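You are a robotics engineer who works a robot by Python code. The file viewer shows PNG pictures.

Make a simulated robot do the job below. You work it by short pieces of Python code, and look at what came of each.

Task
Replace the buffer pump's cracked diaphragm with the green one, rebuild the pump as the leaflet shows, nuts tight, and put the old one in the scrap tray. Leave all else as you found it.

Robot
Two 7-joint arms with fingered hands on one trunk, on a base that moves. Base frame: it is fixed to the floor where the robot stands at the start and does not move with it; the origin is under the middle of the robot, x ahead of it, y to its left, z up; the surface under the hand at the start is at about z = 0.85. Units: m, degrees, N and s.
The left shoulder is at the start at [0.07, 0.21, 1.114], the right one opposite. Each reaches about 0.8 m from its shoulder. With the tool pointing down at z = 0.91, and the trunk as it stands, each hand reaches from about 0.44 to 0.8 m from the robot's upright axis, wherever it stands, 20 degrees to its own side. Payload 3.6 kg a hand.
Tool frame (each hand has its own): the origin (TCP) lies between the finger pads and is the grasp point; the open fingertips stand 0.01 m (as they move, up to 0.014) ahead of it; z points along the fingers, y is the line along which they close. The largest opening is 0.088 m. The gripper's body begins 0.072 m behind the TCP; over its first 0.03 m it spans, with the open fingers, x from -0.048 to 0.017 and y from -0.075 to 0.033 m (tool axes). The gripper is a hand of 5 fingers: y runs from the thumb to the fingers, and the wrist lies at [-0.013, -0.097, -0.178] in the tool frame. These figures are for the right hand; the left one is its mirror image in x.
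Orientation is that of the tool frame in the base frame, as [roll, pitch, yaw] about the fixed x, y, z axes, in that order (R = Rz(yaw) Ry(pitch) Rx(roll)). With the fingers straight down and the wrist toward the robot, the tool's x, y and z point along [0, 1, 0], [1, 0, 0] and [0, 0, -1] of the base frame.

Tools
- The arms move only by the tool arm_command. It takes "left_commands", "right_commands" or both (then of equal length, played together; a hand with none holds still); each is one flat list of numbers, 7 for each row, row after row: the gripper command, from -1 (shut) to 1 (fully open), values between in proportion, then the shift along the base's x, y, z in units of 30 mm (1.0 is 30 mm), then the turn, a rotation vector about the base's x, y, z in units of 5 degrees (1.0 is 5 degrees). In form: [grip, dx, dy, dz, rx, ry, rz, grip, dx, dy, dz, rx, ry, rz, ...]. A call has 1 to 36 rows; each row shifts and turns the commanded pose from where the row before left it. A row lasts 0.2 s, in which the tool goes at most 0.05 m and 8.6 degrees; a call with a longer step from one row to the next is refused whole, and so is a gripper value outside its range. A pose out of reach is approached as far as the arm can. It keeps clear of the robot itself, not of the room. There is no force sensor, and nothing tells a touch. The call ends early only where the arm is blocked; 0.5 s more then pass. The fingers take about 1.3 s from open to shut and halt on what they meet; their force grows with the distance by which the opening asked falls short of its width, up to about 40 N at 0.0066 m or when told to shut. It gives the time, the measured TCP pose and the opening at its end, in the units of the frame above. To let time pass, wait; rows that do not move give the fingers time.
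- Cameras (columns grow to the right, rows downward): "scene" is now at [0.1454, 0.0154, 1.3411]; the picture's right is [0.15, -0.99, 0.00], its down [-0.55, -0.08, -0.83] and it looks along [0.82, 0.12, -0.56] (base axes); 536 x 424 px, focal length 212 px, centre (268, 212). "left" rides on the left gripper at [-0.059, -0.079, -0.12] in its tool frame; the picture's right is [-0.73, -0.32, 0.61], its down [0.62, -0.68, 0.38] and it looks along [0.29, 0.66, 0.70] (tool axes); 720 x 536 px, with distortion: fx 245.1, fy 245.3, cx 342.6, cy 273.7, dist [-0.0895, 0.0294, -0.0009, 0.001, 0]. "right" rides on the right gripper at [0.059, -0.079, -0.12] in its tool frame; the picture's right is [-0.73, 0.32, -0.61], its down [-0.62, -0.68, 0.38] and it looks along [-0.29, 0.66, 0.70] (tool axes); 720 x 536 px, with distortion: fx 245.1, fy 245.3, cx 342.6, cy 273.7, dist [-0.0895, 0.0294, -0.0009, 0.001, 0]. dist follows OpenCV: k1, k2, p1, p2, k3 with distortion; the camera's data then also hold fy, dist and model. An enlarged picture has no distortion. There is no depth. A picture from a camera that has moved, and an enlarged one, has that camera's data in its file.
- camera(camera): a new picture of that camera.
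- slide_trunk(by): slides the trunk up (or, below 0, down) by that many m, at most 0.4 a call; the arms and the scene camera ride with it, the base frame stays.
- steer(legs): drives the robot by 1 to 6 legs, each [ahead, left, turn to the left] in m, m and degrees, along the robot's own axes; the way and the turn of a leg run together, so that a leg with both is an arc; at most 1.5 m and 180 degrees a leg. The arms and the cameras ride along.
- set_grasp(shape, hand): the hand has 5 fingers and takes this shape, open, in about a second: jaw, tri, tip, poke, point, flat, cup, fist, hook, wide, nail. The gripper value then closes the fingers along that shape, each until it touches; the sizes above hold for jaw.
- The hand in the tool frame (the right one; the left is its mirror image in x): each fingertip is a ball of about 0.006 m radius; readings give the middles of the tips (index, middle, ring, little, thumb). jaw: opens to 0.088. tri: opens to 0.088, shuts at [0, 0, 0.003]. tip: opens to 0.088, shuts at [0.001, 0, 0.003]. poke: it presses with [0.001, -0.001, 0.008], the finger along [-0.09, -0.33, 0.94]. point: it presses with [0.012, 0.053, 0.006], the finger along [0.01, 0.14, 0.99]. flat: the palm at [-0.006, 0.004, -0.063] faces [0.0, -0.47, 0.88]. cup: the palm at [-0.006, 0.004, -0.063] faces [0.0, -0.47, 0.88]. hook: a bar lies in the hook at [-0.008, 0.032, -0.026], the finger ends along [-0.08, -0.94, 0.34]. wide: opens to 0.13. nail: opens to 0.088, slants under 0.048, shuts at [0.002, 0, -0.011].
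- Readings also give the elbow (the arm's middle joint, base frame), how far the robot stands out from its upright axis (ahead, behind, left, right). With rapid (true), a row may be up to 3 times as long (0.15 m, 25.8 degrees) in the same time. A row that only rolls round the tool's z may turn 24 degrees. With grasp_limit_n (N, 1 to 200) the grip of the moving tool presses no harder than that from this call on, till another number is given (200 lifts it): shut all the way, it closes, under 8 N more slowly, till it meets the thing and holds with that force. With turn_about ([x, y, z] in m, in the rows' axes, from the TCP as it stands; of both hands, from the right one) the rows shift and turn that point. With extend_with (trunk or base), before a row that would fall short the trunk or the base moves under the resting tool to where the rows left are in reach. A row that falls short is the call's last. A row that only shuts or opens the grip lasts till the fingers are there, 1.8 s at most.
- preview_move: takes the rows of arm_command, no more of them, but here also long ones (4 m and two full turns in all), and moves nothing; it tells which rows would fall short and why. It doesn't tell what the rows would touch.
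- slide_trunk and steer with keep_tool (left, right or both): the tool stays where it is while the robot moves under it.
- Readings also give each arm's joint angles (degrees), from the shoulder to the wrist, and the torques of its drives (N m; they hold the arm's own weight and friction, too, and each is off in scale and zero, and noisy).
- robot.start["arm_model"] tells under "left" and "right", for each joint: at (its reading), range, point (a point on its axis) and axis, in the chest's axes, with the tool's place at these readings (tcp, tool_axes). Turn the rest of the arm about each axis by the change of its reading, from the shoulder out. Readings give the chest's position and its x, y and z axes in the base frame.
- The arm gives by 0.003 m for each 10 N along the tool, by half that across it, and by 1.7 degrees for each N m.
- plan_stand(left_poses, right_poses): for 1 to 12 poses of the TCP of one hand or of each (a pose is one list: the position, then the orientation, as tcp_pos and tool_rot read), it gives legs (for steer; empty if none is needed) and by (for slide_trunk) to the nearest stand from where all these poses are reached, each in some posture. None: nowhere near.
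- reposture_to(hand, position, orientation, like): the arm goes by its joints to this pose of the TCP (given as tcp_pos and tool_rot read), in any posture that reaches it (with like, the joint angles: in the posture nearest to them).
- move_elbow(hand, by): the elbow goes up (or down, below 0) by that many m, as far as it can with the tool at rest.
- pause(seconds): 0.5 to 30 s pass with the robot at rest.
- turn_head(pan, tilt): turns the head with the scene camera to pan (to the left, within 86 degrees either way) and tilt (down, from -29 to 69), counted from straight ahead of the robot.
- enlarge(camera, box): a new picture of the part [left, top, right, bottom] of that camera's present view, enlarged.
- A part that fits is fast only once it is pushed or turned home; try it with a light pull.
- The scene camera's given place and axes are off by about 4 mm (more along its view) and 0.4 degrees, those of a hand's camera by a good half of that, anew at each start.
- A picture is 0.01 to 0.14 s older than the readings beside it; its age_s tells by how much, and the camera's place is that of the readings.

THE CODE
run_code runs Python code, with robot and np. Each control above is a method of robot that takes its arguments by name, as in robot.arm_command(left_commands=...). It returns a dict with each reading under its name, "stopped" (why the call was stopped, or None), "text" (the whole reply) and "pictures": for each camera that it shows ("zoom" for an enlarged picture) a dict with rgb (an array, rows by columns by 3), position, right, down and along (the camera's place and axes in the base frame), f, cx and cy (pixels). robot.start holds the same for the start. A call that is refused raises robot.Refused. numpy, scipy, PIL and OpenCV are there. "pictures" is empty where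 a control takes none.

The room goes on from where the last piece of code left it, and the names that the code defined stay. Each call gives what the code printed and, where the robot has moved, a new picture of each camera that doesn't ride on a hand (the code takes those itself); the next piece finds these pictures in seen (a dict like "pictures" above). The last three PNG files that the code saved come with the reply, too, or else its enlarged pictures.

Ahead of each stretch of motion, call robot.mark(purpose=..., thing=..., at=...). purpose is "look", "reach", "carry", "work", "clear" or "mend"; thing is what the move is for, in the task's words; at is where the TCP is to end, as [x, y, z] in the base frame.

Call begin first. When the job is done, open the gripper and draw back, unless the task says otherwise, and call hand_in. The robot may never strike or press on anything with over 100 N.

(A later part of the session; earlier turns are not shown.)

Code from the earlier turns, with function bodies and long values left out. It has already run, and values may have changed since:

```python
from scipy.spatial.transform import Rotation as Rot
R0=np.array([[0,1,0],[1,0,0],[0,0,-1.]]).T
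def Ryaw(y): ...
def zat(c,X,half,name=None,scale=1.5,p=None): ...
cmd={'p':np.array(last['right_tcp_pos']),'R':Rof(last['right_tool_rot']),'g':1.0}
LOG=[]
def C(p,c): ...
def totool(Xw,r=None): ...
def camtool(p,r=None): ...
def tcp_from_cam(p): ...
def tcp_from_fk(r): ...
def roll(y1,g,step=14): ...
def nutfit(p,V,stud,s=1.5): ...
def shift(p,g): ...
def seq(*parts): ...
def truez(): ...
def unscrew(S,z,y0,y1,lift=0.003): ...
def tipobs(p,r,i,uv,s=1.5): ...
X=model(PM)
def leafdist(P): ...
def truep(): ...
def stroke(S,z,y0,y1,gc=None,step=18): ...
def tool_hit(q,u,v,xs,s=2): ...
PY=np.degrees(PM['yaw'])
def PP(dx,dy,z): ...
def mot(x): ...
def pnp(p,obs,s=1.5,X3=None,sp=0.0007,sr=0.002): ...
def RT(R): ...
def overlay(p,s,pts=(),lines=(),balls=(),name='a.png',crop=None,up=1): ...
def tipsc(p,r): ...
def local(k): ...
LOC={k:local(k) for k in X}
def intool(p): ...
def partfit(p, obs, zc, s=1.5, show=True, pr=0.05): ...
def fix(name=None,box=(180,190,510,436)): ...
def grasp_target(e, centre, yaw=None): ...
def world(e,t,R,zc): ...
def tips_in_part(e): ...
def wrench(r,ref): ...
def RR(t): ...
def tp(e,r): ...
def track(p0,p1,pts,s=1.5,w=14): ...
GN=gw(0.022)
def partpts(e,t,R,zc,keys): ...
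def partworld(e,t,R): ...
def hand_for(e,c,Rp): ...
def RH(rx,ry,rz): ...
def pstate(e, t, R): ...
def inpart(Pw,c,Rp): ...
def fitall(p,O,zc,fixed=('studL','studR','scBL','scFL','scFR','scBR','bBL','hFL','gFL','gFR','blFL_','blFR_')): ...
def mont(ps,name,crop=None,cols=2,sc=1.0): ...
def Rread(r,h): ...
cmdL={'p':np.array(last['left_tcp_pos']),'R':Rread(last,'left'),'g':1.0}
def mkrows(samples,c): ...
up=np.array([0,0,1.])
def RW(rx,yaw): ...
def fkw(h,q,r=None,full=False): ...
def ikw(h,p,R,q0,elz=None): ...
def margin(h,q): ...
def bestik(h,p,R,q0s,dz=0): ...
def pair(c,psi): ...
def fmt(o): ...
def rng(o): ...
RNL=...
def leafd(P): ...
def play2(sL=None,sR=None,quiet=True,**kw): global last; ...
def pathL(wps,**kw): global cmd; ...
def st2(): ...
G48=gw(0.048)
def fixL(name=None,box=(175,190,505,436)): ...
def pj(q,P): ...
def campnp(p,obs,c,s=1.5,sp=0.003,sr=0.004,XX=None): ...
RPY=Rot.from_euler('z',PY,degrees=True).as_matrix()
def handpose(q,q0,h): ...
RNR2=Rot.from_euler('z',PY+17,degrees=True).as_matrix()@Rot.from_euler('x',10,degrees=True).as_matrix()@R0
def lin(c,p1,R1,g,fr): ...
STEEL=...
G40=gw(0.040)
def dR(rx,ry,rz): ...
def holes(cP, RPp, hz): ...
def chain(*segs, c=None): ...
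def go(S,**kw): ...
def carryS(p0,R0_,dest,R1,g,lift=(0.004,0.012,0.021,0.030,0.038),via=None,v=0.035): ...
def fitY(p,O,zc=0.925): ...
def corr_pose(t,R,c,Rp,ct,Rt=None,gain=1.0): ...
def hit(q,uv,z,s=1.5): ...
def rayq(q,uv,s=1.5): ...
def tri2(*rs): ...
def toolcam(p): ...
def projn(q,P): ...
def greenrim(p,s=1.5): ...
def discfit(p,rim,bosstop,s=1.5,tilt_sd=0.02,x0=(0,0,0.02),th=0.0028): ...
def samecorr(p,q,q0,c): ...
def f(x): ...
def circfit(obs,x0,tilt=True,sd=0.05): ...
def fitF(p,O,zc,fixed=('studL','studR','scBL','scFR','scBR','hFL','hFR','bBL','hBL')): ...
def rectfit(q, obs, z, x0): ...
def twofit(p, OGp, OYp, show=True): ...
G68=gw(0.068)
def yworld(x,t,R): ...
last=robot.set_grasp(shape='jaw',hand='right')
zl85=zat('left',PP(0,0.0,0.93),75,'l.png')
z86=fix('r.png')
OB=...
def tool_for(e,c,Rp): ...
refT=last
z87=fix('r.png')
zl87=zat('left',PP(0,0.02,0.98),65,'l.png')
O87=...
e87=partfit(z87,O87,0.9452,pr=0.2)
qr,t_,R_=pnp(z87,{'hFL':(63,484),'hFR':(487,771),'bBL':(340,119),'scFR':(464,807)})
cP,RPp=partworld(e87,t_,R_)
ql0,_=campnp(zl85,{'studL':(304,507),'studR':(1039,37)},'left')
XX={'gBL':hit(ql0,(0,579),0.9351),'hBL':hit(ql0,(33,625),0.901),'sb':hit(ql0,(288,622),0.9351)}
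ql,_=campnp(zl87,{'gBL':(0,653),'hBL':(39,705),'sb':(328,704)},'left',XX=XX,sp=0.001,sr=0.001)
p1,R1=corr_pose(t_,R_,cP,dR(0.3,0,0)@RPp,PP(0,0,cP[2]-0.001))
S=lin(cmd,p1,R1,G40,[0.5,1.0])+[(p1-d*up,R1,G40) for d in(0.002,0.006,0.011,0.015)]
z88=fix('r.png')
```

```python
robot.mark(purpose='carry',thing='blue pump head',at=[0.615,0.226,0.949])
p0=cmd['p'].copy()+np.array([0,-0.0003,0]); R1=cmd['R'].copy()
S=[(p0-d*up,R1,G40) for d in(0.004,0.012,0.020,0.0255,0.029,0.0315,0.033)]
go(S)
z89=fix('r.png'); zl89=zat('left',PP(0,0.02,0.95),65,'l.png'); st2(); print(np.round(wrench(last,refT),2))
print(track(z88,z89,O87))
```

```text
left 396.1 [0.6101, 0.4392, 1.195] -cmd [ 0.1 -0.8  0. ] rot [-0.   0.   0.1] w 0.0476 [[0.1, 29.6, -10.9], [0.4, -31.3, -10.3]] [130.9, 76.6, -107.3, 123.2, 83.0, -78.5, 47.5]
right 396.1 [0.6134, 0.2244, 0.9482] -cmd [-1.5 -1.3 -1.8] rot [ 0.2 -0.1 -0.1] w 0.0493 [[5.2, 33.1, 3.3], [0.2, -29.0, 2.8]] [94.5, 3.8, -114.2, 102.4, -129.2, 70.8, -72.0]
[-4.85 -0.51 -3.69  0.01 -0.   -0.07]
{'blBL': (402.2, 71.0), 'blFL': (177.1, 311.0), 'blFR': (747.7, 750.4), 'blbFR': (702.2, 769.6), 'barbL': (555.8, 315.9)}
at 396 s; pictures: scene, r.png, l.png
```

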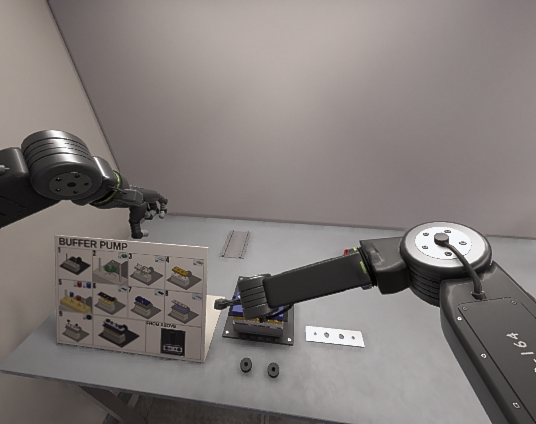

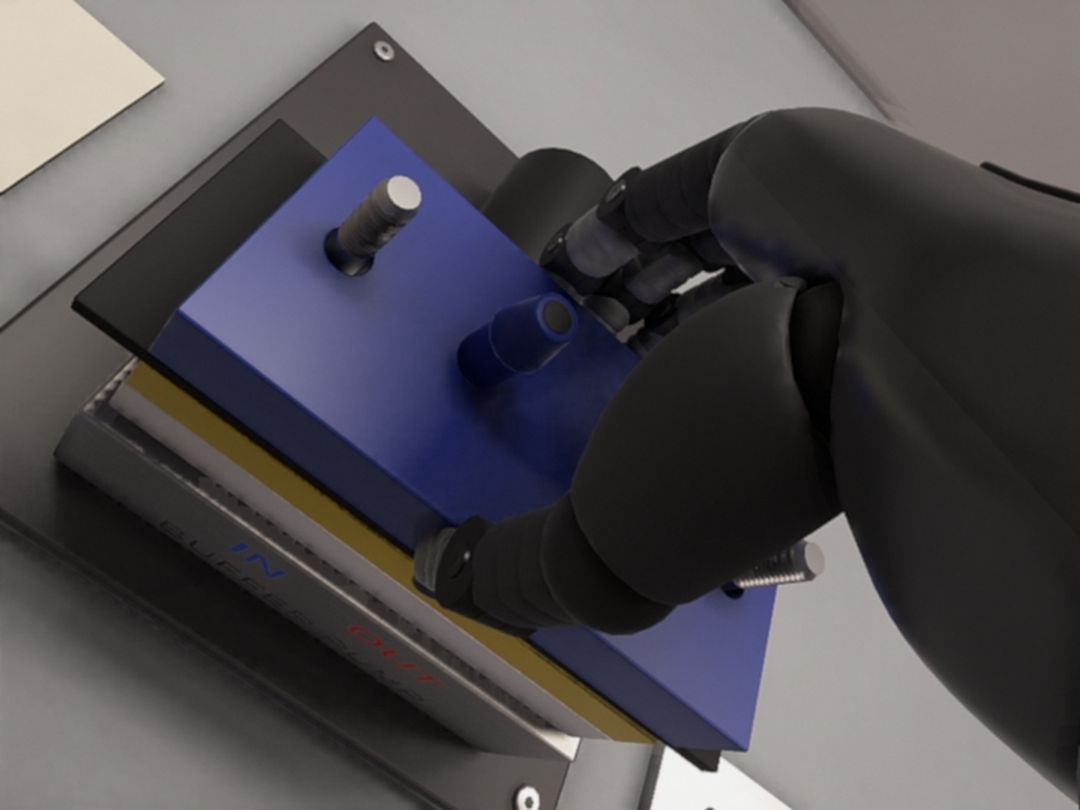

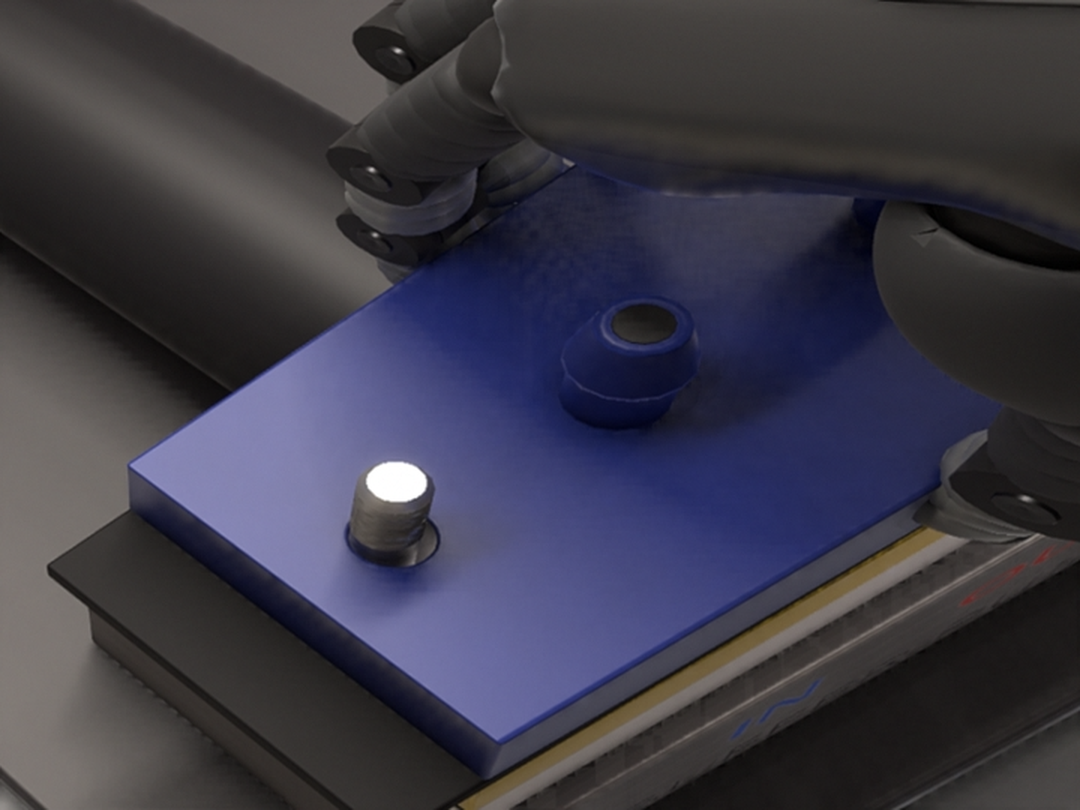

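```python
O89={'blBL':(374,117),'blFL':(177,311),'blbFL':(148,350),'blFR':(748,750),'blbFR':(673,745),'barbL':(556,316),'bhL_':(349,251)}
e89=partfit(z89,O89,0.9452,pr=0.2)
qr,t_,R_=pnp(z89,{'studL':(403,193),'studR':(811,559),'scBL':(383,50),'scFR':(527,800),'hFR':(572,761),'hFL':(81,410)})
cP,RPp=partworld(e89,t_,R_)
holes(cP,RPp,0.0101); print(np.degrees(Rot.from_matrix(RPY.T@RPp).as_rotvec()))
print(np.degrees(Rot.from_matrix(STEEL['RR']@R0.T).as_euler('xyz')),np.degrees(Rot.from_matrix(STEEL['RL']@R0.T).as_euler('xyz')),np.degrees(Rot.from_matrix(RNR2@R0.T).as_euler('xyz')),np.degrees(Rot.from_matrix(RNL@R0.T).as_euler('xyz')),GN,G48)
for r in LOG:
    if 225<r['time']<262:
        print(r['time'],r['left_tcp_pos'],r['left_tool_rot'],r['left_grip_width'],np.round(np.array(r['left_fingertips'])[[0,4]]*1000,1).tolist(),'|',r['right_tcp_pos'],r['right_tool_rot'],r['right_grip_width'],np.round(np.array(r['right_fingertips'])[[0,4]]*1000,1).tolist(),r['right_shape'])
```

```text
in hand mm [ 1.2417 -5.8398 -3.7066] deg [-1.8213 -1.5222 -3.5468] rms 0.8864289739082338
pnp rms px 0.7 corr [ 0.4827 -0.0553  1.2866 -1.7893 -0.7984 -0.1185] tcp [0.614  0.2262 0.9499] -cmd [-0.8308  0.4523 -0.0665] rot [ 0.0585 -0.1732 -0.1904]
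L top [-1.1 -0.2] bottom [-1.  -0.3] z bottom 935.6
R top [-1.3 -0.2] bottom [-1.2 -0.3] z bottom 936.4
[-0.4349 -0.4419 -0.1102]
[10.1052 -0.1607 17.9094] [  0.       0.     -15.6704] [10.      0.     18.3296] [  0.       0.     -15.6704] -0.5 0.09090909090909105
226.1 [0.6051, 0.4775, 1.2211] [-179.9, 0.1, 89.7] 0.0878 [[-4.5, 48.8, 1.0], [0.1, -49.5, 0.6]] | [0.618, 0.2294, 0.9728] [173.1, -4.0, 93.2] 0.0319 [[4.1, 22.1, 3.2], [0.5, -20.5, 2.3]] jaw
227.8 [0.6063, 0.4789, 1.2216] [-179.9, 0.1, 89.7] 0.0878 [[-4.5, 48.8, 1.0], [0.1, -49.5, 0.6]] | [0.6196, 0.2279, 0.9696] [176.5, -2.1, 92.8] 0.0265 [[4.8, 19.3, 3.0], [0.8, -21.9, 2.7]] jaw
228.8 [0.6046, 0.4781, 1.2215] [-179.9, 0.1, 89.7] 0.0878 [[-4.5, 48.8, 1.0], [0.1, -49.5, 0.6]] | [0.6159, 0.2263, 0.9692] [177.5, -3.3, 92.2] 0.0409 [[5.0, 25.8, 2.9], [-0.5, -28.4, 1.8]] jaw
230.2 [0.6041, 0.4792, 1.2211] [-180.0, 0.1, 89.7] 0.0878 [[-4.5, 48.8, 1.0], [0.1, -49.5, 0.6]] | [0.6179, 0.2259, 0.9626] [178.3, -4.7, 91.9] 0.0425 [[5.4, 26.3, 3.3], [-0.5, -28.4, 1.8]] jaw
232.7 [0.6051, 0.479, 1.2202] [-179.9, 0.1, 89.7] 0.0878 [[-4.5, 48.8, 1.0], [0.1, -49.5, 0.6]] | [0.6184, 0.2268, 0.9663] [177.2, -4.5, 92.3] 0.0309 [[4.1, 17.8, 3.2], [0.0, -20.8, 2.2]] jaw
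234.7 [0.605, 0.4793, 1.2202] [-179.9, 0.2, 89.7] 0.0878 [[-4.5, 48.8, 1.0], [0.1, -49.5, 0.6]] | [0.6173, 0.1671, 0.9912] [176.8, -10.0, 108.2] 0.087 [[5.5, 48.5, 3.0], [0.4, -50.1, 0.9]] jaw
243.5 [0.6165, 0.2752, 0.9731] [-179.9, 0.1, 74.2] 0.0489 [[-0.1, 30.4, -9.6], [0.6, -29.9, -11.1]] | [0.6161, 0.1655, 0.9726] [176.8, -10.0, 108.2] 0.0473 [[0.0, 29.9, -10.3], [0.3, -29.4, -11.3]] nail
246.4 [0.6154, 0.2704, 0.9521] [179.8, 0.0, 74.5] 0.0375 [[-0.5, 24.4, -11.6], [-0.9, -25.3, -11.5]] | [0.6188, 0.1703, 0.9509] [179.8, -10.3, 108.0] 0.0379 [[0.5, 24.2, -11.0], [1.0, -25.0, -10.6]] nail
247.6 [0.6169, 0.2713, 0.9601] [-180.0, 0.0, 74.5] 0.037 [[-1.0, 25.2, -9.6], [-2.3, -25.1, -11.3]] | [0.6189, 0.1696, 0.9605] [179.8, -10.3, 108.0] 0.0369 [[0.5, 24.2, -11.0], [1.0, -25.0, -10.6]] nail
249.1 [0.616, 0.2708, 0.9873] [-180.0, 0.0, 74.6] 0.0355 [[-1.0, 25.2, -9.6], [-2.3, -25.1, -11.3]] | [0.618, 0.1689, 0.9853] [179.8, -10.3, 107.9] 0.0366 [[0.5, 24.2, -11.0], [1.0, -25.0, -10.6]] nail
253.6 [0.6075, 0.0579, 0.8483] [-179.9, -0.1, 74.7] 0.0374 [[-1.0, 25.2, -9.6], [-1.2, -25.4, -10.5]] | [0.6116, -0.0408, 0.847] [179.7, -10.4, 108.0] 0.0364 [[0.8, 24.0, -10.5], [1.0, -25.0, -10.6]] nail
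256.0 [0.6094, 0.0575, 0.8461] [-179.8, -0.2, 74.3] 0.0481 [[1.3, 31.3, -10.7], [0.4, -31.3, -10.3]] | [0.6113, -0.0426, 0.8472] [180.0, -10.4, 108.0] 0.0475 [[0.0, 29.0, -11.4], [-1.3, -30.9, -10.6]] nail
259.8 [0.6099, 0.4392, 1.1945] [-180.0, 0.0, 90.1] 0.0476 [[0.1, 29.6, -10.9], [0.4, -31.3, -10.3]] | [0.6156, 0.2251, 1.005] [-179.9, -4.9, 92.1] 0.0479 [[0.0, 29.0, -11.4], [-0.5, -31.1, -10.8]] nail
at 396 s; pictures: none, as the robot has not moved
```

```python
SC=np.array([0.6093,0.0096]); SYaw=1.88
Dz=Rot.from_euler('z',SYaw-PY,degrees=True).as_matrix()
offR=Dz@(STEEL['pRc']-PP(0,0,0.9553)); offL=Dz@(STEEL['pLc']-PP(0,0,0.9553))
pR=np.r_[SC,0.851]+offR; pL=np.r_[SC,0.851]+offL; RRt=Dz@RNR2; RLt=Dz@RNL
print(pR,pL,STEEL['pR'],STEEL['pL'])
p0=cmd['p'].copy(); R0_=cmd['R'].copy()
hR=pR+0.036*up; hL=pL+0.036*up
sR=[(p0,R0_,G68)]
sR2=chain(([(p0+0.058*up,R0_,G68),(np.array([0.612,0.09,1.007]),RH(6,0,11),G68),(np.array([0.611,-0.03,0.94]),RRt,G68),(hR,RRt,G68)],dict(v=0.036,rnd=0.035)),c={'p':p0,'R':R0_,'g':G68})
sL2=pathL([(np.array([0.60,0.26,1.17]),Ryaw(-8),G48),(np.array([0.605,0.075,1.02]),RLt,G48),(hL,RLt,G48)],v=0.036,rnd=0.05)
dly=4
sL2=[(cmdL['p'].copy(),cmdL['R'].copy(),cmdL['g'])]*dly+sL2
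n=max(len(sL2),len(sR2))
for i in range(n): print(np.round(sR2[min(i,len(sR2)-1)][0],3),np.round(sL2[min(i,len(sL2)-1)][0],3))
a=sR2+[sR2[-1]]*(n-len(sR2))
print(robot.preview_move(left_commands=mkrows(sL2+[(pL,RLt,G48)],cmdL),right_commands=mkrows(a+[(pR,RRt,G48)],cmd))['text'][:500])
```

```text
[ 0.6116 -0.0419  0.8475] [0.6077 0.0596 0.8454] [ 0.6118 -0.0415  0.8474] [0.6088 0.06   0.8453]
[0.615 0.226 0.959] [0.61  0.44  1.195]
[0.615 0.225 0.985] [0.61  0.44  1.195]
[0.615 0.211 1.006] [0.61  0.44  1.195]
[0.614 0.178 1.008] [0.61  0.44  1.195]
[0.613 0.142 1.007] [0.61  0.431 1.194]
[0.612 0.107 1.006] [0.608 0.405 1.19 ]
[0.612 0.074 0.997] [0.606 0.371 1.185]
[0.612 0.043 0.981] [0.604 0.336 1.181]
[0.611 0.012 0.964] [0.602 0.302 1.176]
[ 0.611 -0.017  0.945] [0.601 0.269 1.166]
[ 0.611 -0.034  0.918] [0.601 0.239 1.151]
[ 0.612 -0.04   0.892] [0.601 0.211 1.13 ]
[ 0.612 -0.042  0.884] [0.602 0.184 1.108]
[ 0.612 -0.042  0.884] [0.603 0.157 1.086]
[ 0.612 -0.042  0.884] [0.604 0.13  1.064]
[ 0.612 -0.042  0.884] [0.604 0.103 1.042]
[ 0.612 -0.042  0.884] [0.605 0.084 1.016]
[ 0.612 -0.042  0.884] [0.606 0.072 0.985]
[ 0.612 -0.042  0.884] [0.606 0.067 0.951]
[ 0.612 -0.042  0.884] [0.607 0.063 0.916]
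[ 0.612 -0.042  0.884] [0.607 0.061 0.89 ]
[ 0.612 -0.042  0.884] [0.608 0.06  0.881]
every row is in reach
left fingertips at the last pose, as now bent (base frame): [[0.636, 0.051, 0.856], [0.606, 0.067, 0.885], [0.607, 0.081, 0.892], [0.609, 0.091, 0.897], [0.577, 0.067, 0.856]]
right fingertips at the last pose, as now bent (base frame): [[0.641, -0.026, 0.842], [0.644, -0.039, 0.841], [0.649, -0.053, 0.841], [0.654, -0.067, 0.849], [0.584, -0.051, 0.842]]
at 396 s; pictures: scene
```

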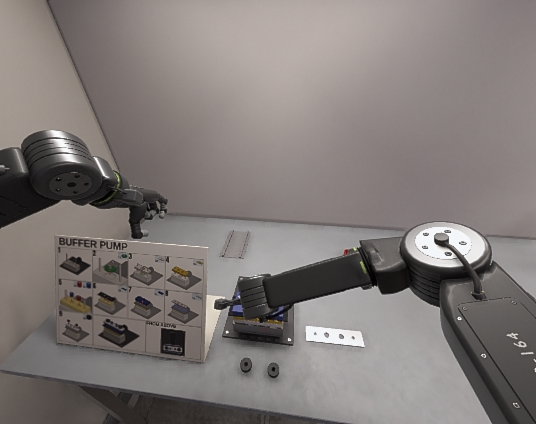

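```python
hR=pR+0.048*up; hL=pL+0.042*up
sR2=chain(([(p0+0.058*up,R0_,G68),(np.array([0.612,0.09,1.007]),RH(6,0,11),G68),(np.array([0.611,-0.03,0.95]),RRt,G68),(hR,RRt,G68)],dict(v=0.032,rnd=0.035)),c={'p':p0,'R':R0_,'g':G68})
sL2=pathL([(np.array([0.60,0.26,1.17]),Ryaw(-8),G48),(np.array([0.605,0.075,1.02]),RLt,G48),(hL,RLt,G48)],v=0.037,rnd=0.05)
sL2=[(cmdL['p'].copy(),cmdL['R'].copy(),cmdL['g'])]*2+sL2
robot.mark(purpose='clear',thing='blue pump head',at=[0.615,0.226,0.985])
play2(sR=sR)
robot.mark(purpose='reach',thing='steel clamp plate',at=[0.612,-0.042,0.847])
play2(sL=sL2,sR=sR2)
last=robot.set_grasp(shape='nail',hand='right'); LOG.append(last); cmd['g']=1.0
z90=fix('r.png'); zl90=fixL('l.png'); zs90=zat('scene',PP(0,0,0.92),48,'s.png'); st2()
```

```text
left 403.4 [0.6085, 0.0589, 0.8869] -cmd [ 0.8 -0.7 -0.5] rot [0.1 0.3 0.1] w 0.0476 [[0.1, 29.6, -10.9], [0.4, -31.3, -10.3]] [88.4, 5.9, -119.3, 102.1, 40.0, -64.3, 103.7]
right 403.4 [0.6101, -0.0435, 0.8927] -cmd [-1.5 -1.6 -2.8] rot [ 0.2  0.3 -0.1] w 0.0761 [[-0.2, 48.7, 2.0], [0.2, -51.1, 1.2]] [89.1, 60.1, -122.0, 118.5, -143.0, 33.0, -107.6]
at 406 s; pictures: scene, r.png, l.png, s.png
```

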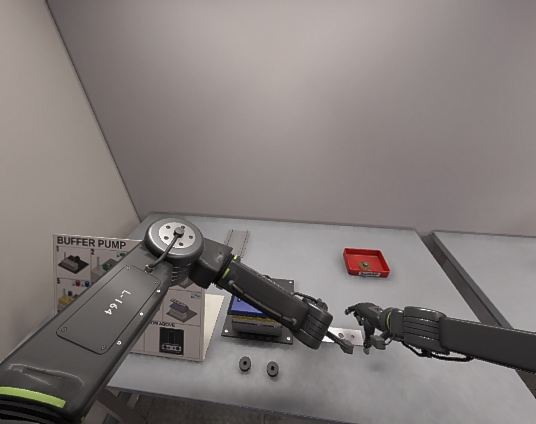

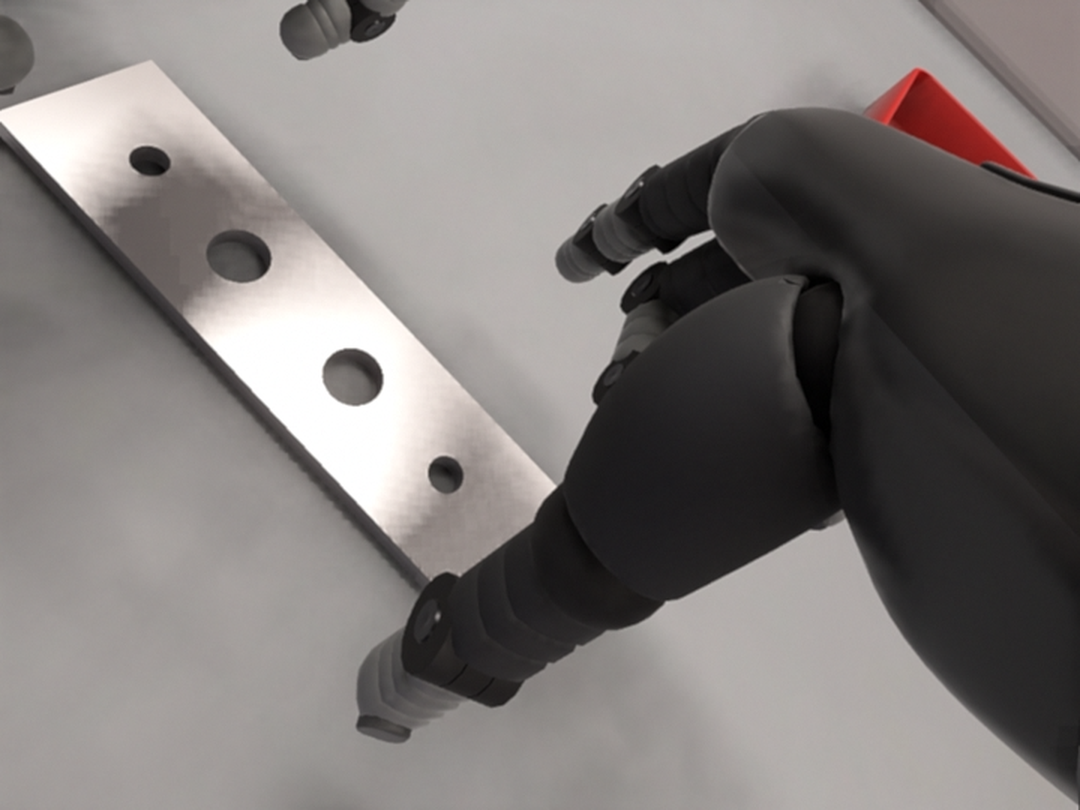

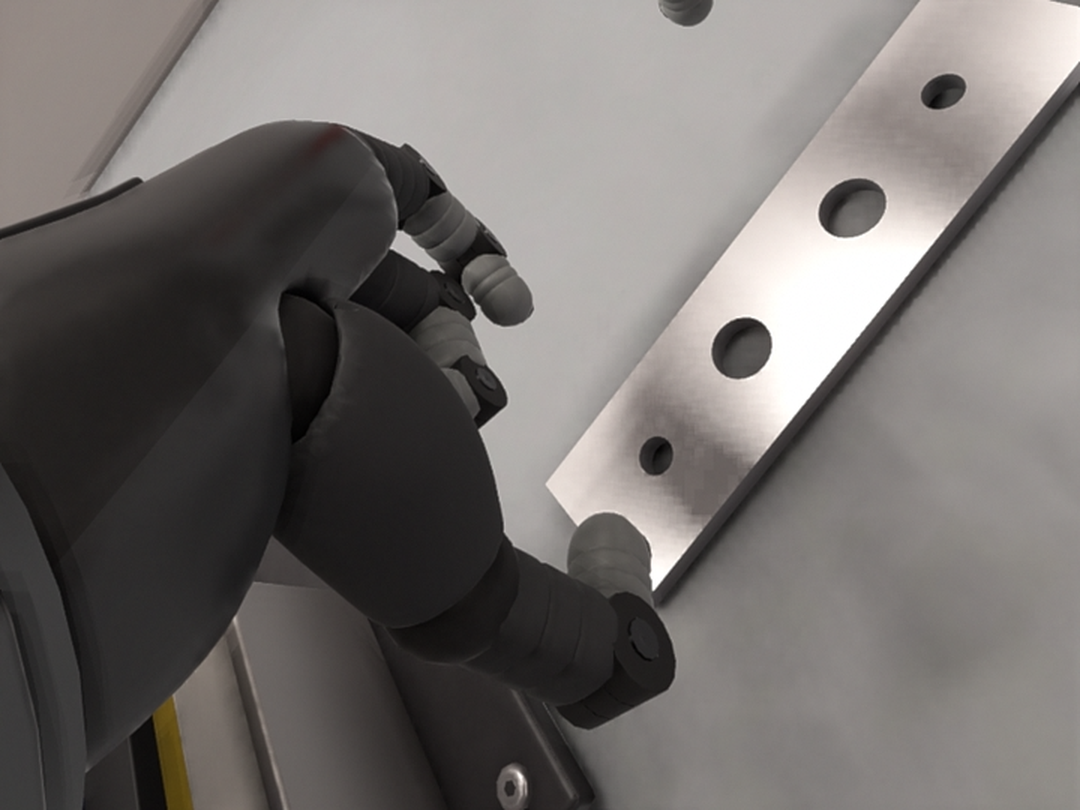

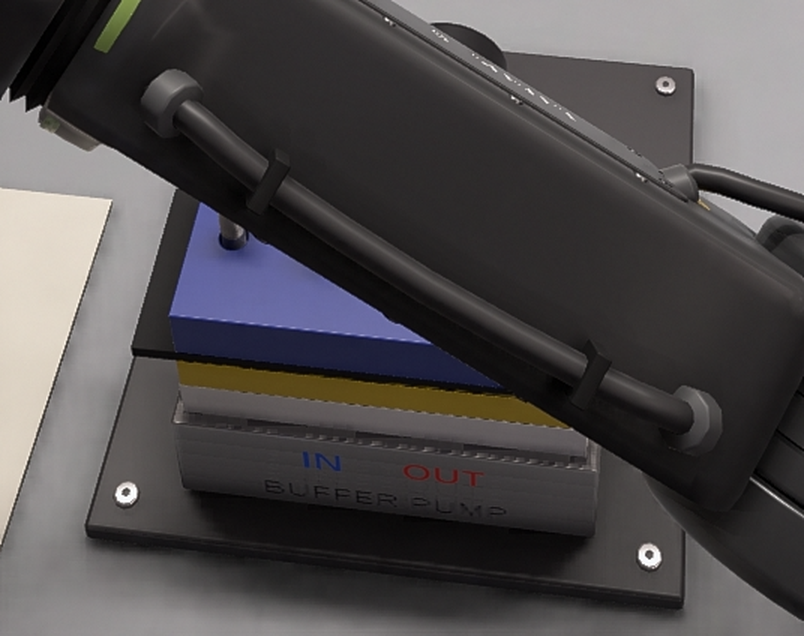

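```python
obsR=[((0,0.0518,0),(149,160)),((0,0.0198,0),(238,256)),((0,-0.0198,0),(353,376)),((0,-0.0518,0),(445,474)),((0.0199,0.0775,0),(151,60))]
obsL=[((0,0.0518,0),(655,455)),((0,0.0198,0),(742,348)),((0,-0.0198,0),(852,208)),((0,-0.0518,0),(943,91)),((0.0199,0.0775,0),(545,485))]
for nm,p,c,obs in(('R',z90,'right',obsR),('L',zl90,'left',obsL)):
    q=C(p,c)
    best=min(((rectfit(q,obs,z,[0.61,0.01,2]),z) for z in np.arange(0.852,0.862,0.00025)),key=lambda a:a[0][1])
    print(nm,best, 'at 0.8565',rectfit(q,obs,0.8565,[0.61,0.01,2]))
print(tcp_from_cam(z90)[0],cmd['p'],cmdL['p'])
```

```text
R ((array([0.6098, 0.0072, 1.6857]), np.float64(0.4467505727706577)), np.float64(0.8577499999999993)) at 0.8565 (array([0.6104, 0.0076, 1.7627]), np.float64(1.00386968532422))
L ((array([0.6105, 0.0065, 1.8887]), np.float64(0.6539354720554489)), np.float64(0.8557499999999996)) at 0.8565 (array([0.6101, 0.0065, 1.8987]), np.float64(0.9324018461060223))
[ 0.6106 -0.0444  0.8948] [ 0.6116 -0.0419  0.8955] [0.6077 0.0596 0.8874]
at 406 s; pictures: none, as the robot has not moved
```

```python
pR=np.array([0.6122,-0.0420,0.8474]); pL=np.array([0.6081,0.0578,0.8452])
robot.mark(purpose='reach',thing='steel clamp plate',at=[0.612,-0.042,0.847])
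dzR=[0.044,0.037,0.030,0.024,0.018,0.011,0.005,0.0015,0]; dzL=[0.040,0.035,0.029,0.023,0.017,0.011,0.005,0.0015,0]
play2(sL=[(pL+d*up,RLt,G48) for d in dzL],sR=[(pR+d*up,RRt,G48) for d in dzR])
st2()
play2(sL=[(pL,RLt,GN)],sR=[(pR,RRt,GN)],grasp_limit_n=12)
z91=fix('r.png'); zl91=fixL('l.png'); st2()
```

```text
left 408.9 [0.6078, 0.0568, 0.8458] -cmd [-0.3 -1.   0.6] rot [0.1 0.2 0.1] w 0.0476 [[0.1, 29.6, -10.9], [0.4, -31.3, -10.3]] [79.3, 5.5, -118.7, 95.9, 33.1, -63.7, 101.9]
right 408.9 [0.6116, -0.0421, 0.8464] -cmd [-0.6 -0.1 -1. ] rot [ 0.3  0.2 -0.2] w 0.0478 [[0.2, 29.3, -10.9], [-0.3, -29.9, -11.2]] [75.8, 57.4, -115.6, 111.6, -151.6, 30.6, -104.9]
left 410.4 [0.6078, 0.0572, 0.8453] -cmd [-0.3 -0.6  0.1] rot [0.1 0.2 0.3] w 0.038 [[-0.1, 24.3, -10.7], [-0.2, -25.8, -9.8]] [79.3, 5.5, -118.7, 96.0, 33.1, -63.8, 102.0]
right 410.4 [0.6114, -0.042, 0.8455] -cmd [-0.8  0.  -1.9] rot [ 0.1  0.3 -0.3] w 0.0377 [[0.7, 23.8, -11.2], [1.4, -25.1, -11.7]] [75.7, 57.4, -115.5, 111.6, -151.6, 30.7, -104.8]
at 410 s; pictures: scene, r.png, l.png
```

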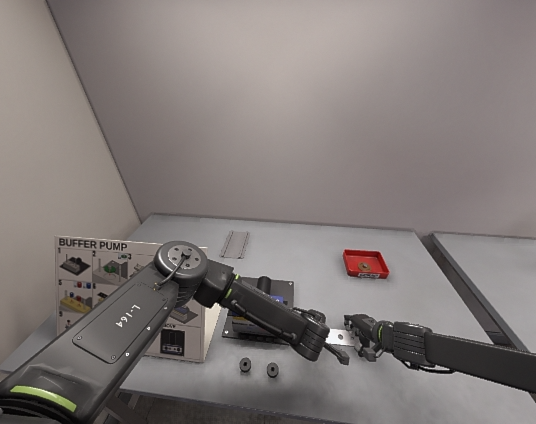

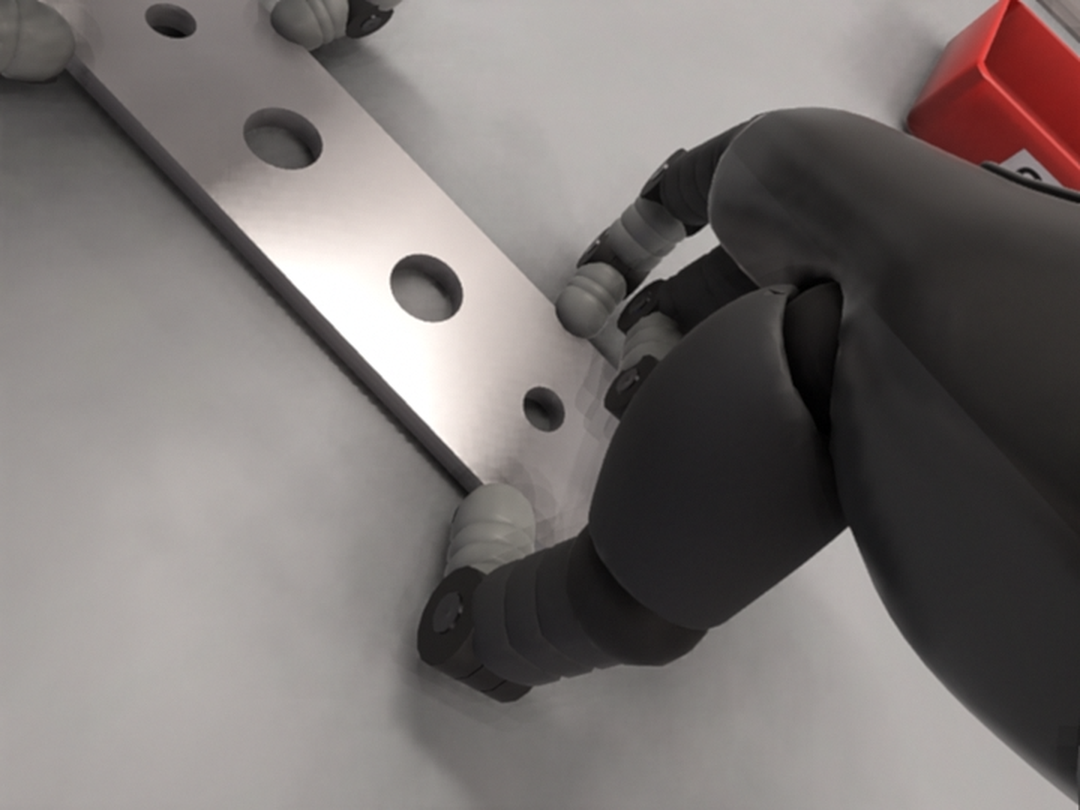

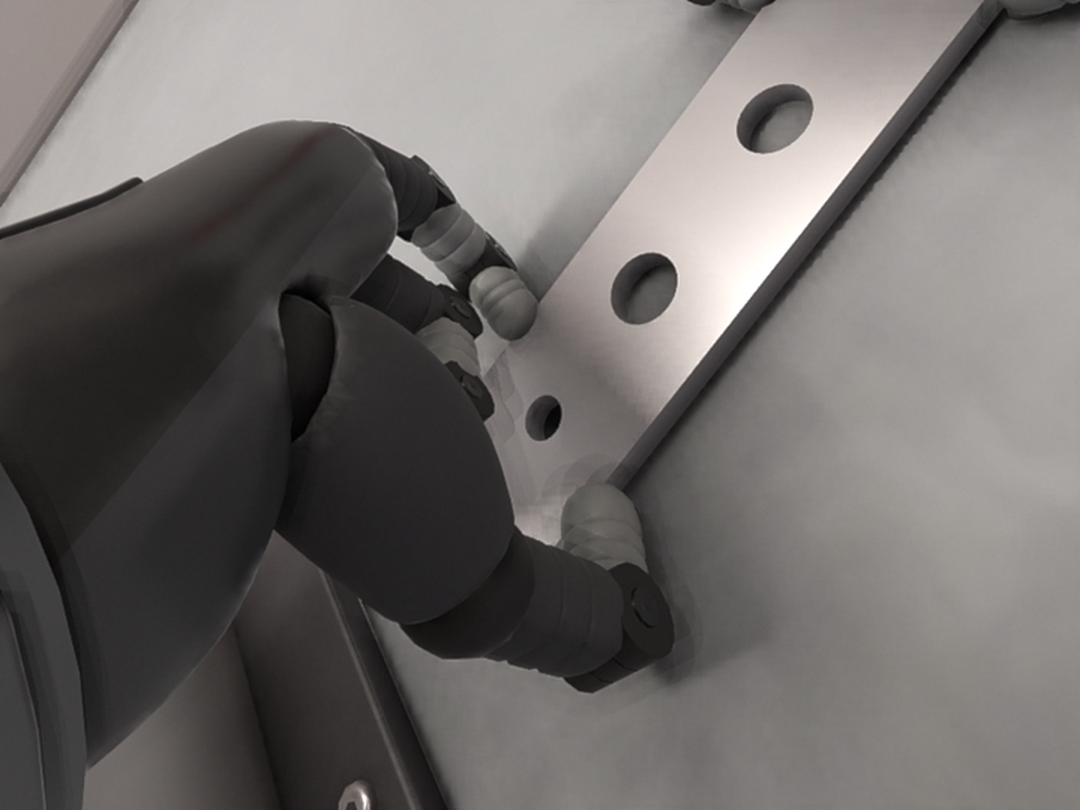

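```python
robot.mark(purpose='carry',thing='steel clamp plate',at=[0.612,-0.042,0.865])
dz=[0.004,0.012,0.018]
play2(sL=[(pL+d*up,RLt,GN) for d in dz],sR=[(pR+d*up,RRt,GN) for d in dz])
z92=fix('r.png'); zl92=fixL('l.png'); st2()
OSR={'hL':(170,20),'bL':(283,138),'bR':(426,287),'hR':(544,409)}; OSL={'hL':(543,418),'bL':(644,288),'bR':(775,118)}
print(track(z91,z92,{k:v for k,v in OSR.items() if k!='hL'},w=45),track(zl91,zl92,OSL,w=40))
```

```text
left 411.5 [0.6085, 0.0574, 0.8627] -cmd [ 0.4 -0.4 -0.5] rot [0.1 0.2 0.3] w 0.0371 [[-1.0, 24.2, -10.4], [-0.2, -25.8, -9.8]] [80.9, 6.1, -117.3, 98.0, 34.7, -65.2, 101.3]
right 411.5 [0.611, -0.0421, 0.8628] -cmd [-1.2 -0.1 -2.6] rot [ 0.3  0.2 -0.5] w 0.037 [[0.7, 23.8, -11.2], [1.6, -26.3, -11.1]] [78.4, 58.8, -115.9, 114.1, -148.9, 32.1, -106.3]
{'bR': (425.3, 290.3), 'hR': (542.3, 412.9)} {'bL': (646.3, 292.7)}
at 411 s; pictures: scene, r.png, l.png
```

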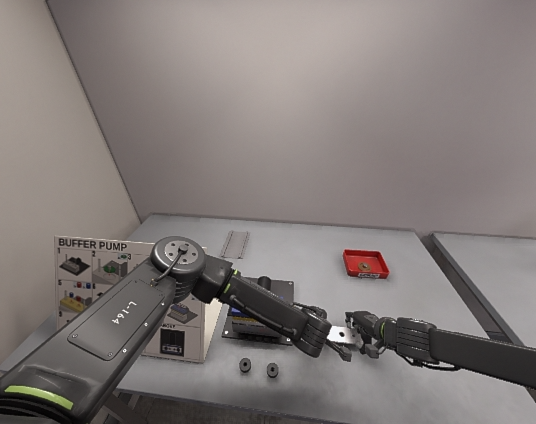

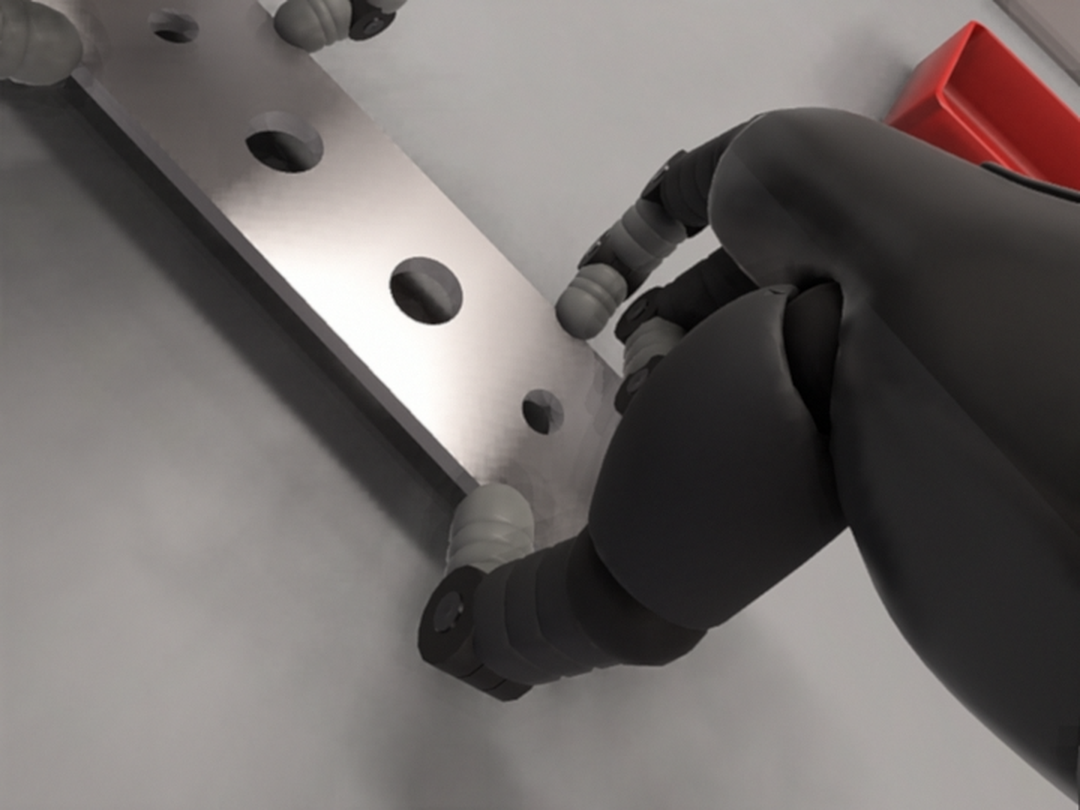

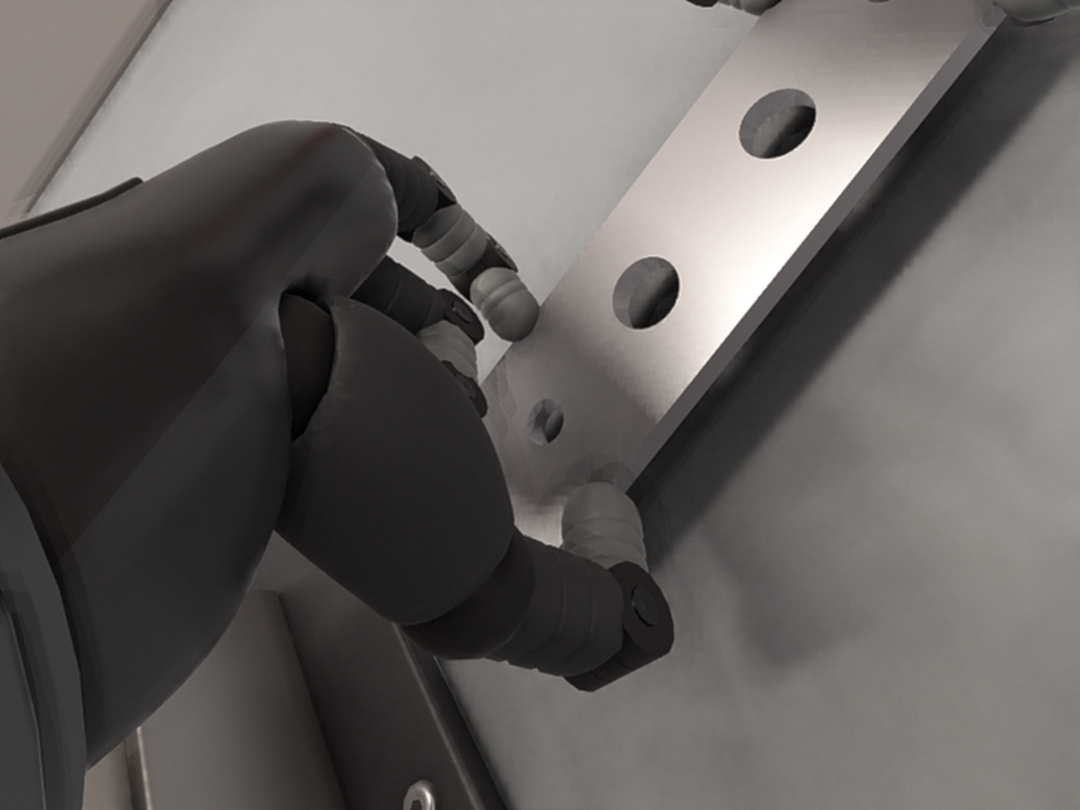

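```python
mid0=(pR+pL)/2; mid1=(STEEL['pRc']+STEEL['pLc'])/2
dR_=pR-mid0; dL_=pL-mid0
def both(mid,yaw,g,roll=0):
    D=(Rot.from_euler('z',yaw,degrees=True)*Rot.from_euler('x',roll,degrees=True)).as_matrix()
    return (mid+D@dL_,D@RLt,g),(mid+D@dR_,D@RRt,g)
c0={'p':mid0+0.018*up,'R':np.eye(3),'g':GN}
Sm=chain(([(np.array([0.612,0.018,0.995]),np.eye(3),GN),(mid1+0.047*up,np.eye(3),GN),(mid1+0.033*up,np.eye(3),GN)],dict(v=0.026,rnd=0.04,ramp=3)),c=c0)
n=len(Sm); fr=np.clip((np.array([s[0][1] for s in Sm])-mid0[1])/(mid1[1]-mid0[1]),0,1)
B=[both(s[0],-0.5*f,GN) for s,f in zip(Sm,fr)]
for s in Sm: print(np.round(s[0],3))
pv=robot.preview_move(left_commands=mkrows([b[0] for b in B],cmdL),right_commands=mkrows([b[1] for b in B],cmd))['text']; print(pv[:100])
assert 'every row' in pv
robot.mark(purpose='carry',thing='steel clamp plate',at=[0.619,0.169,0.984])
play2(sL=[b[0] for b in B],sR=[b[1] for b in B]); midc=Sm[-1][0]
z93=fix('r.png'); zl93=fixL('l.png'); st2()
```

```text
[0.61  0.008 0.868]
[0.61  0.009 0.881]
[0.611 0.011 0.901]
[0.611 0.013 0.926]
[0.611 0.015 0.951]
[0.612 0.019 0.973]
[0.612 0.03  0.988]
[0.613 0.049 0.995]
[0.613 0.073 0.996]
[0.614 0.098 0.996]
[0.615 0.122 0.996]
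[0.615 0.147 0.997]
[0.616 0.172 0.997]
[0.617 0.197 0.997]
[0.617 0.217 0.997]
[0.617 0.22  0.988]
[0.617 0.22  0.984]
every row is in reach
left fingertips at the last pose, as now bent (base frame): [[0.639, 0.262, 0.
left 416.3 [0.6154, 0.2712, 0.9828] -cmd [-0.2  1.2  0.1] rot [-0.2  0.1  0.1] w 0.0223 [[-1.8, 17.9, -11.3], [-0.7, -17.3, -11.4]] [103.4, 49.7, -120.9, 128.3, 44.1, -56.3, 81.3]
right 416.3 [0.6182, 0.1697, 0.9808] -cmd [-0.6 -0.5 -4.1] rot [ 0.   0.2 -0. ] w 0.0217 [[2.2, 16.6, -9.9], [2.7, -17.5, -10.0]] [92.1, 25.8, -107.2, 115.0, -133.2, 58.2, -89.7]
at 416 s; pictures: scene, r.png, l.png
```

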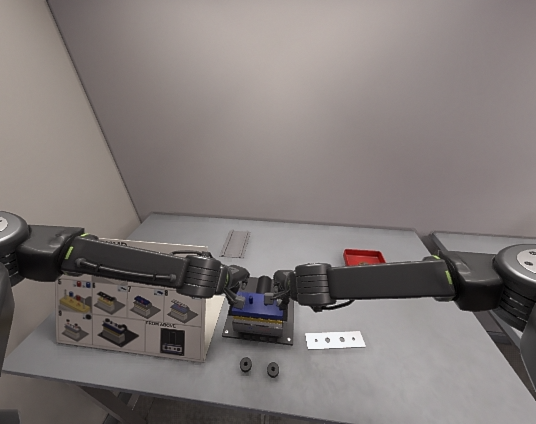

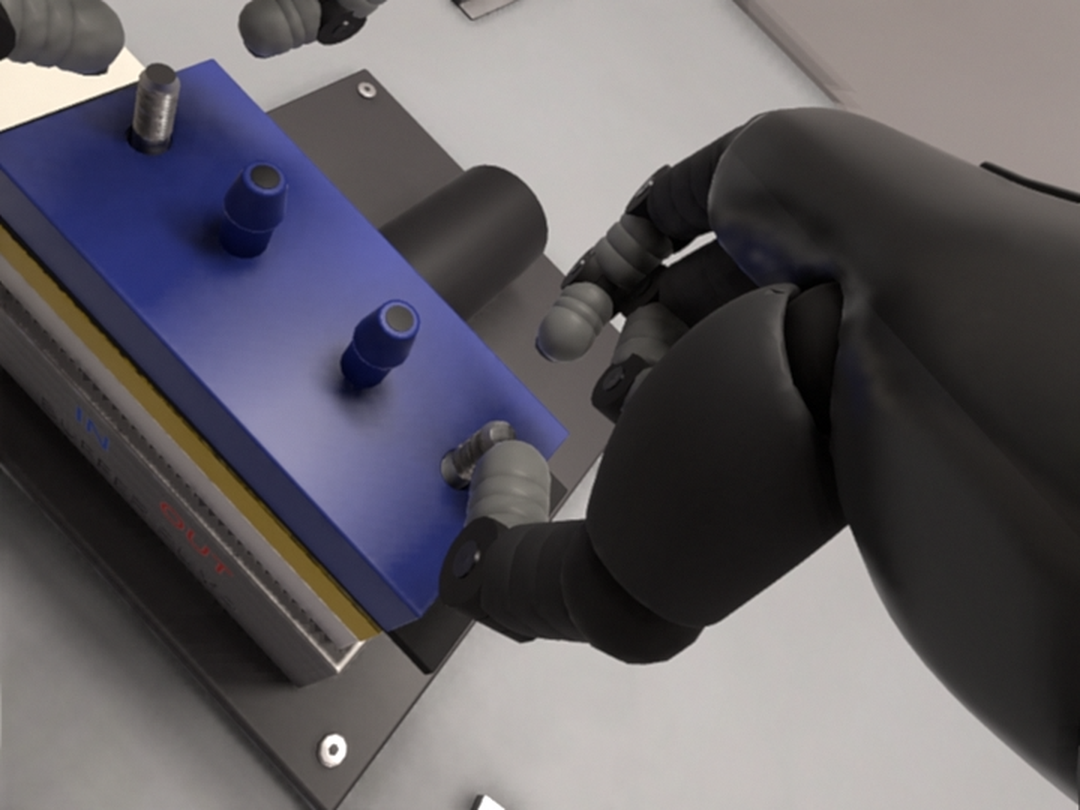

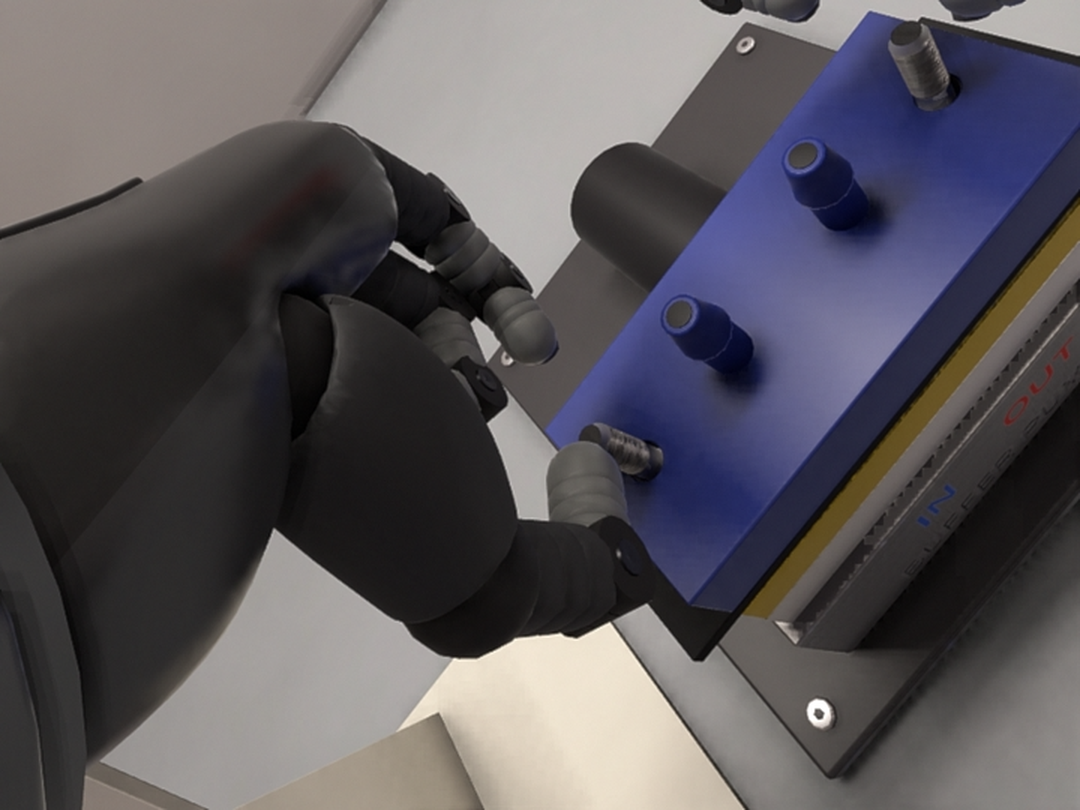

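```python
zs93=zat('scene',np.array([0.60,0.02,0.86]),42,'s.png',scale=1.5)
pics={k:v for k,v in globals().items() if isinstance(v,dict) and 'rgb' in v and 'position' in v}
for k,v in pics.items():
    if k[0]=='z' and any(ch.isdigit() for ch in k):
        nn=int(''.join(ch for ch in k if ch.isdigit()))
        if 44<=nn<=66: print(k,np.round(v['position'],3),round(v['f']))
```

```text
z44 [0.533 0.271 1.097] 502
z45 [0.439 0.045 0.994] 502
zl45 [0.53  0.378 1.317] 1035
z46 [0.533 0.269 1.053] 502
zl46 [0.53  0.38  1.317] 1036
z47 [0.535 0.27  1.052] 502
z48 [0.535 0.268 1.059] 502
zl48 [0.53  0.379 1.317] 1446
z49 [0.531 0.279 1.071] 502
zl49 [0.531 0.379 1.317] 1242
z50 [0.532 0.276 1.046] 502
zl50 [0.53  0.38  1.317] 1963
z51 [0.533 0.275 1.064] 502
z52 [0.531 0.277 1.1  ] 502
z53 [0.604 0.084 0.979] 502
zl53 [0.53  0.379 1.317] 1032
z54 [0.53  0.271 1.035] 502
zs54 [0.294 0.154 1.46 ] 1891
z55 [0.532 0.266 1.04 ] 502
zl55 [0.53  0.379 1.317] 1445
z56 [0.533 0.266 1.053] 502
zl56 [0.531 0.38  1.317] 1446
z57 [0.533 0.266 1.106] 502
z58 [0.705 0.065 0.99 ] 502
zl58 [0.53  0.379 1.317] 1170
zs58 [0.296 0.153 1.465] 1575
zs59 [0.296 0.153 1.465] 1891
zs60 [0.296 0.153 1.465] 1576
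z59 [0.535 0.279 1.041] 502
zl59 [0.53  0.38  1.317] 1356
z60 [0.536 0.28  1.032] 502
zl60 [0.53  0.38  1.317] 1356
z61 [ 0.82  -0.064  1.032] 245
zl61 [0.53  0.379 1.317] 1170
z62 [ 0.423 -0.199  1.003] 502
zs62 [0.294 0.152 1.462] 1575
z63 [ 0.42  -0.201  0.983] 1860
z64 [0.534 0.279 1.043] 502
z64b [0.534 0.279 1.043] 1860
zl64 [0.53  0.38  1.317] 1356
z65 [0.532 0.279 1.032] 502
zl65 [0.53  0.379 1.317] 1356
z65b [0.532 0.279 1.032] 1860
zl65b [0.53  0.379 1.317] 2498
z66b [0.532 0.277 1.029] 1860
zl66b [0.53  0.38  1.317] 2502
at 416 s; pictures: s.png
```

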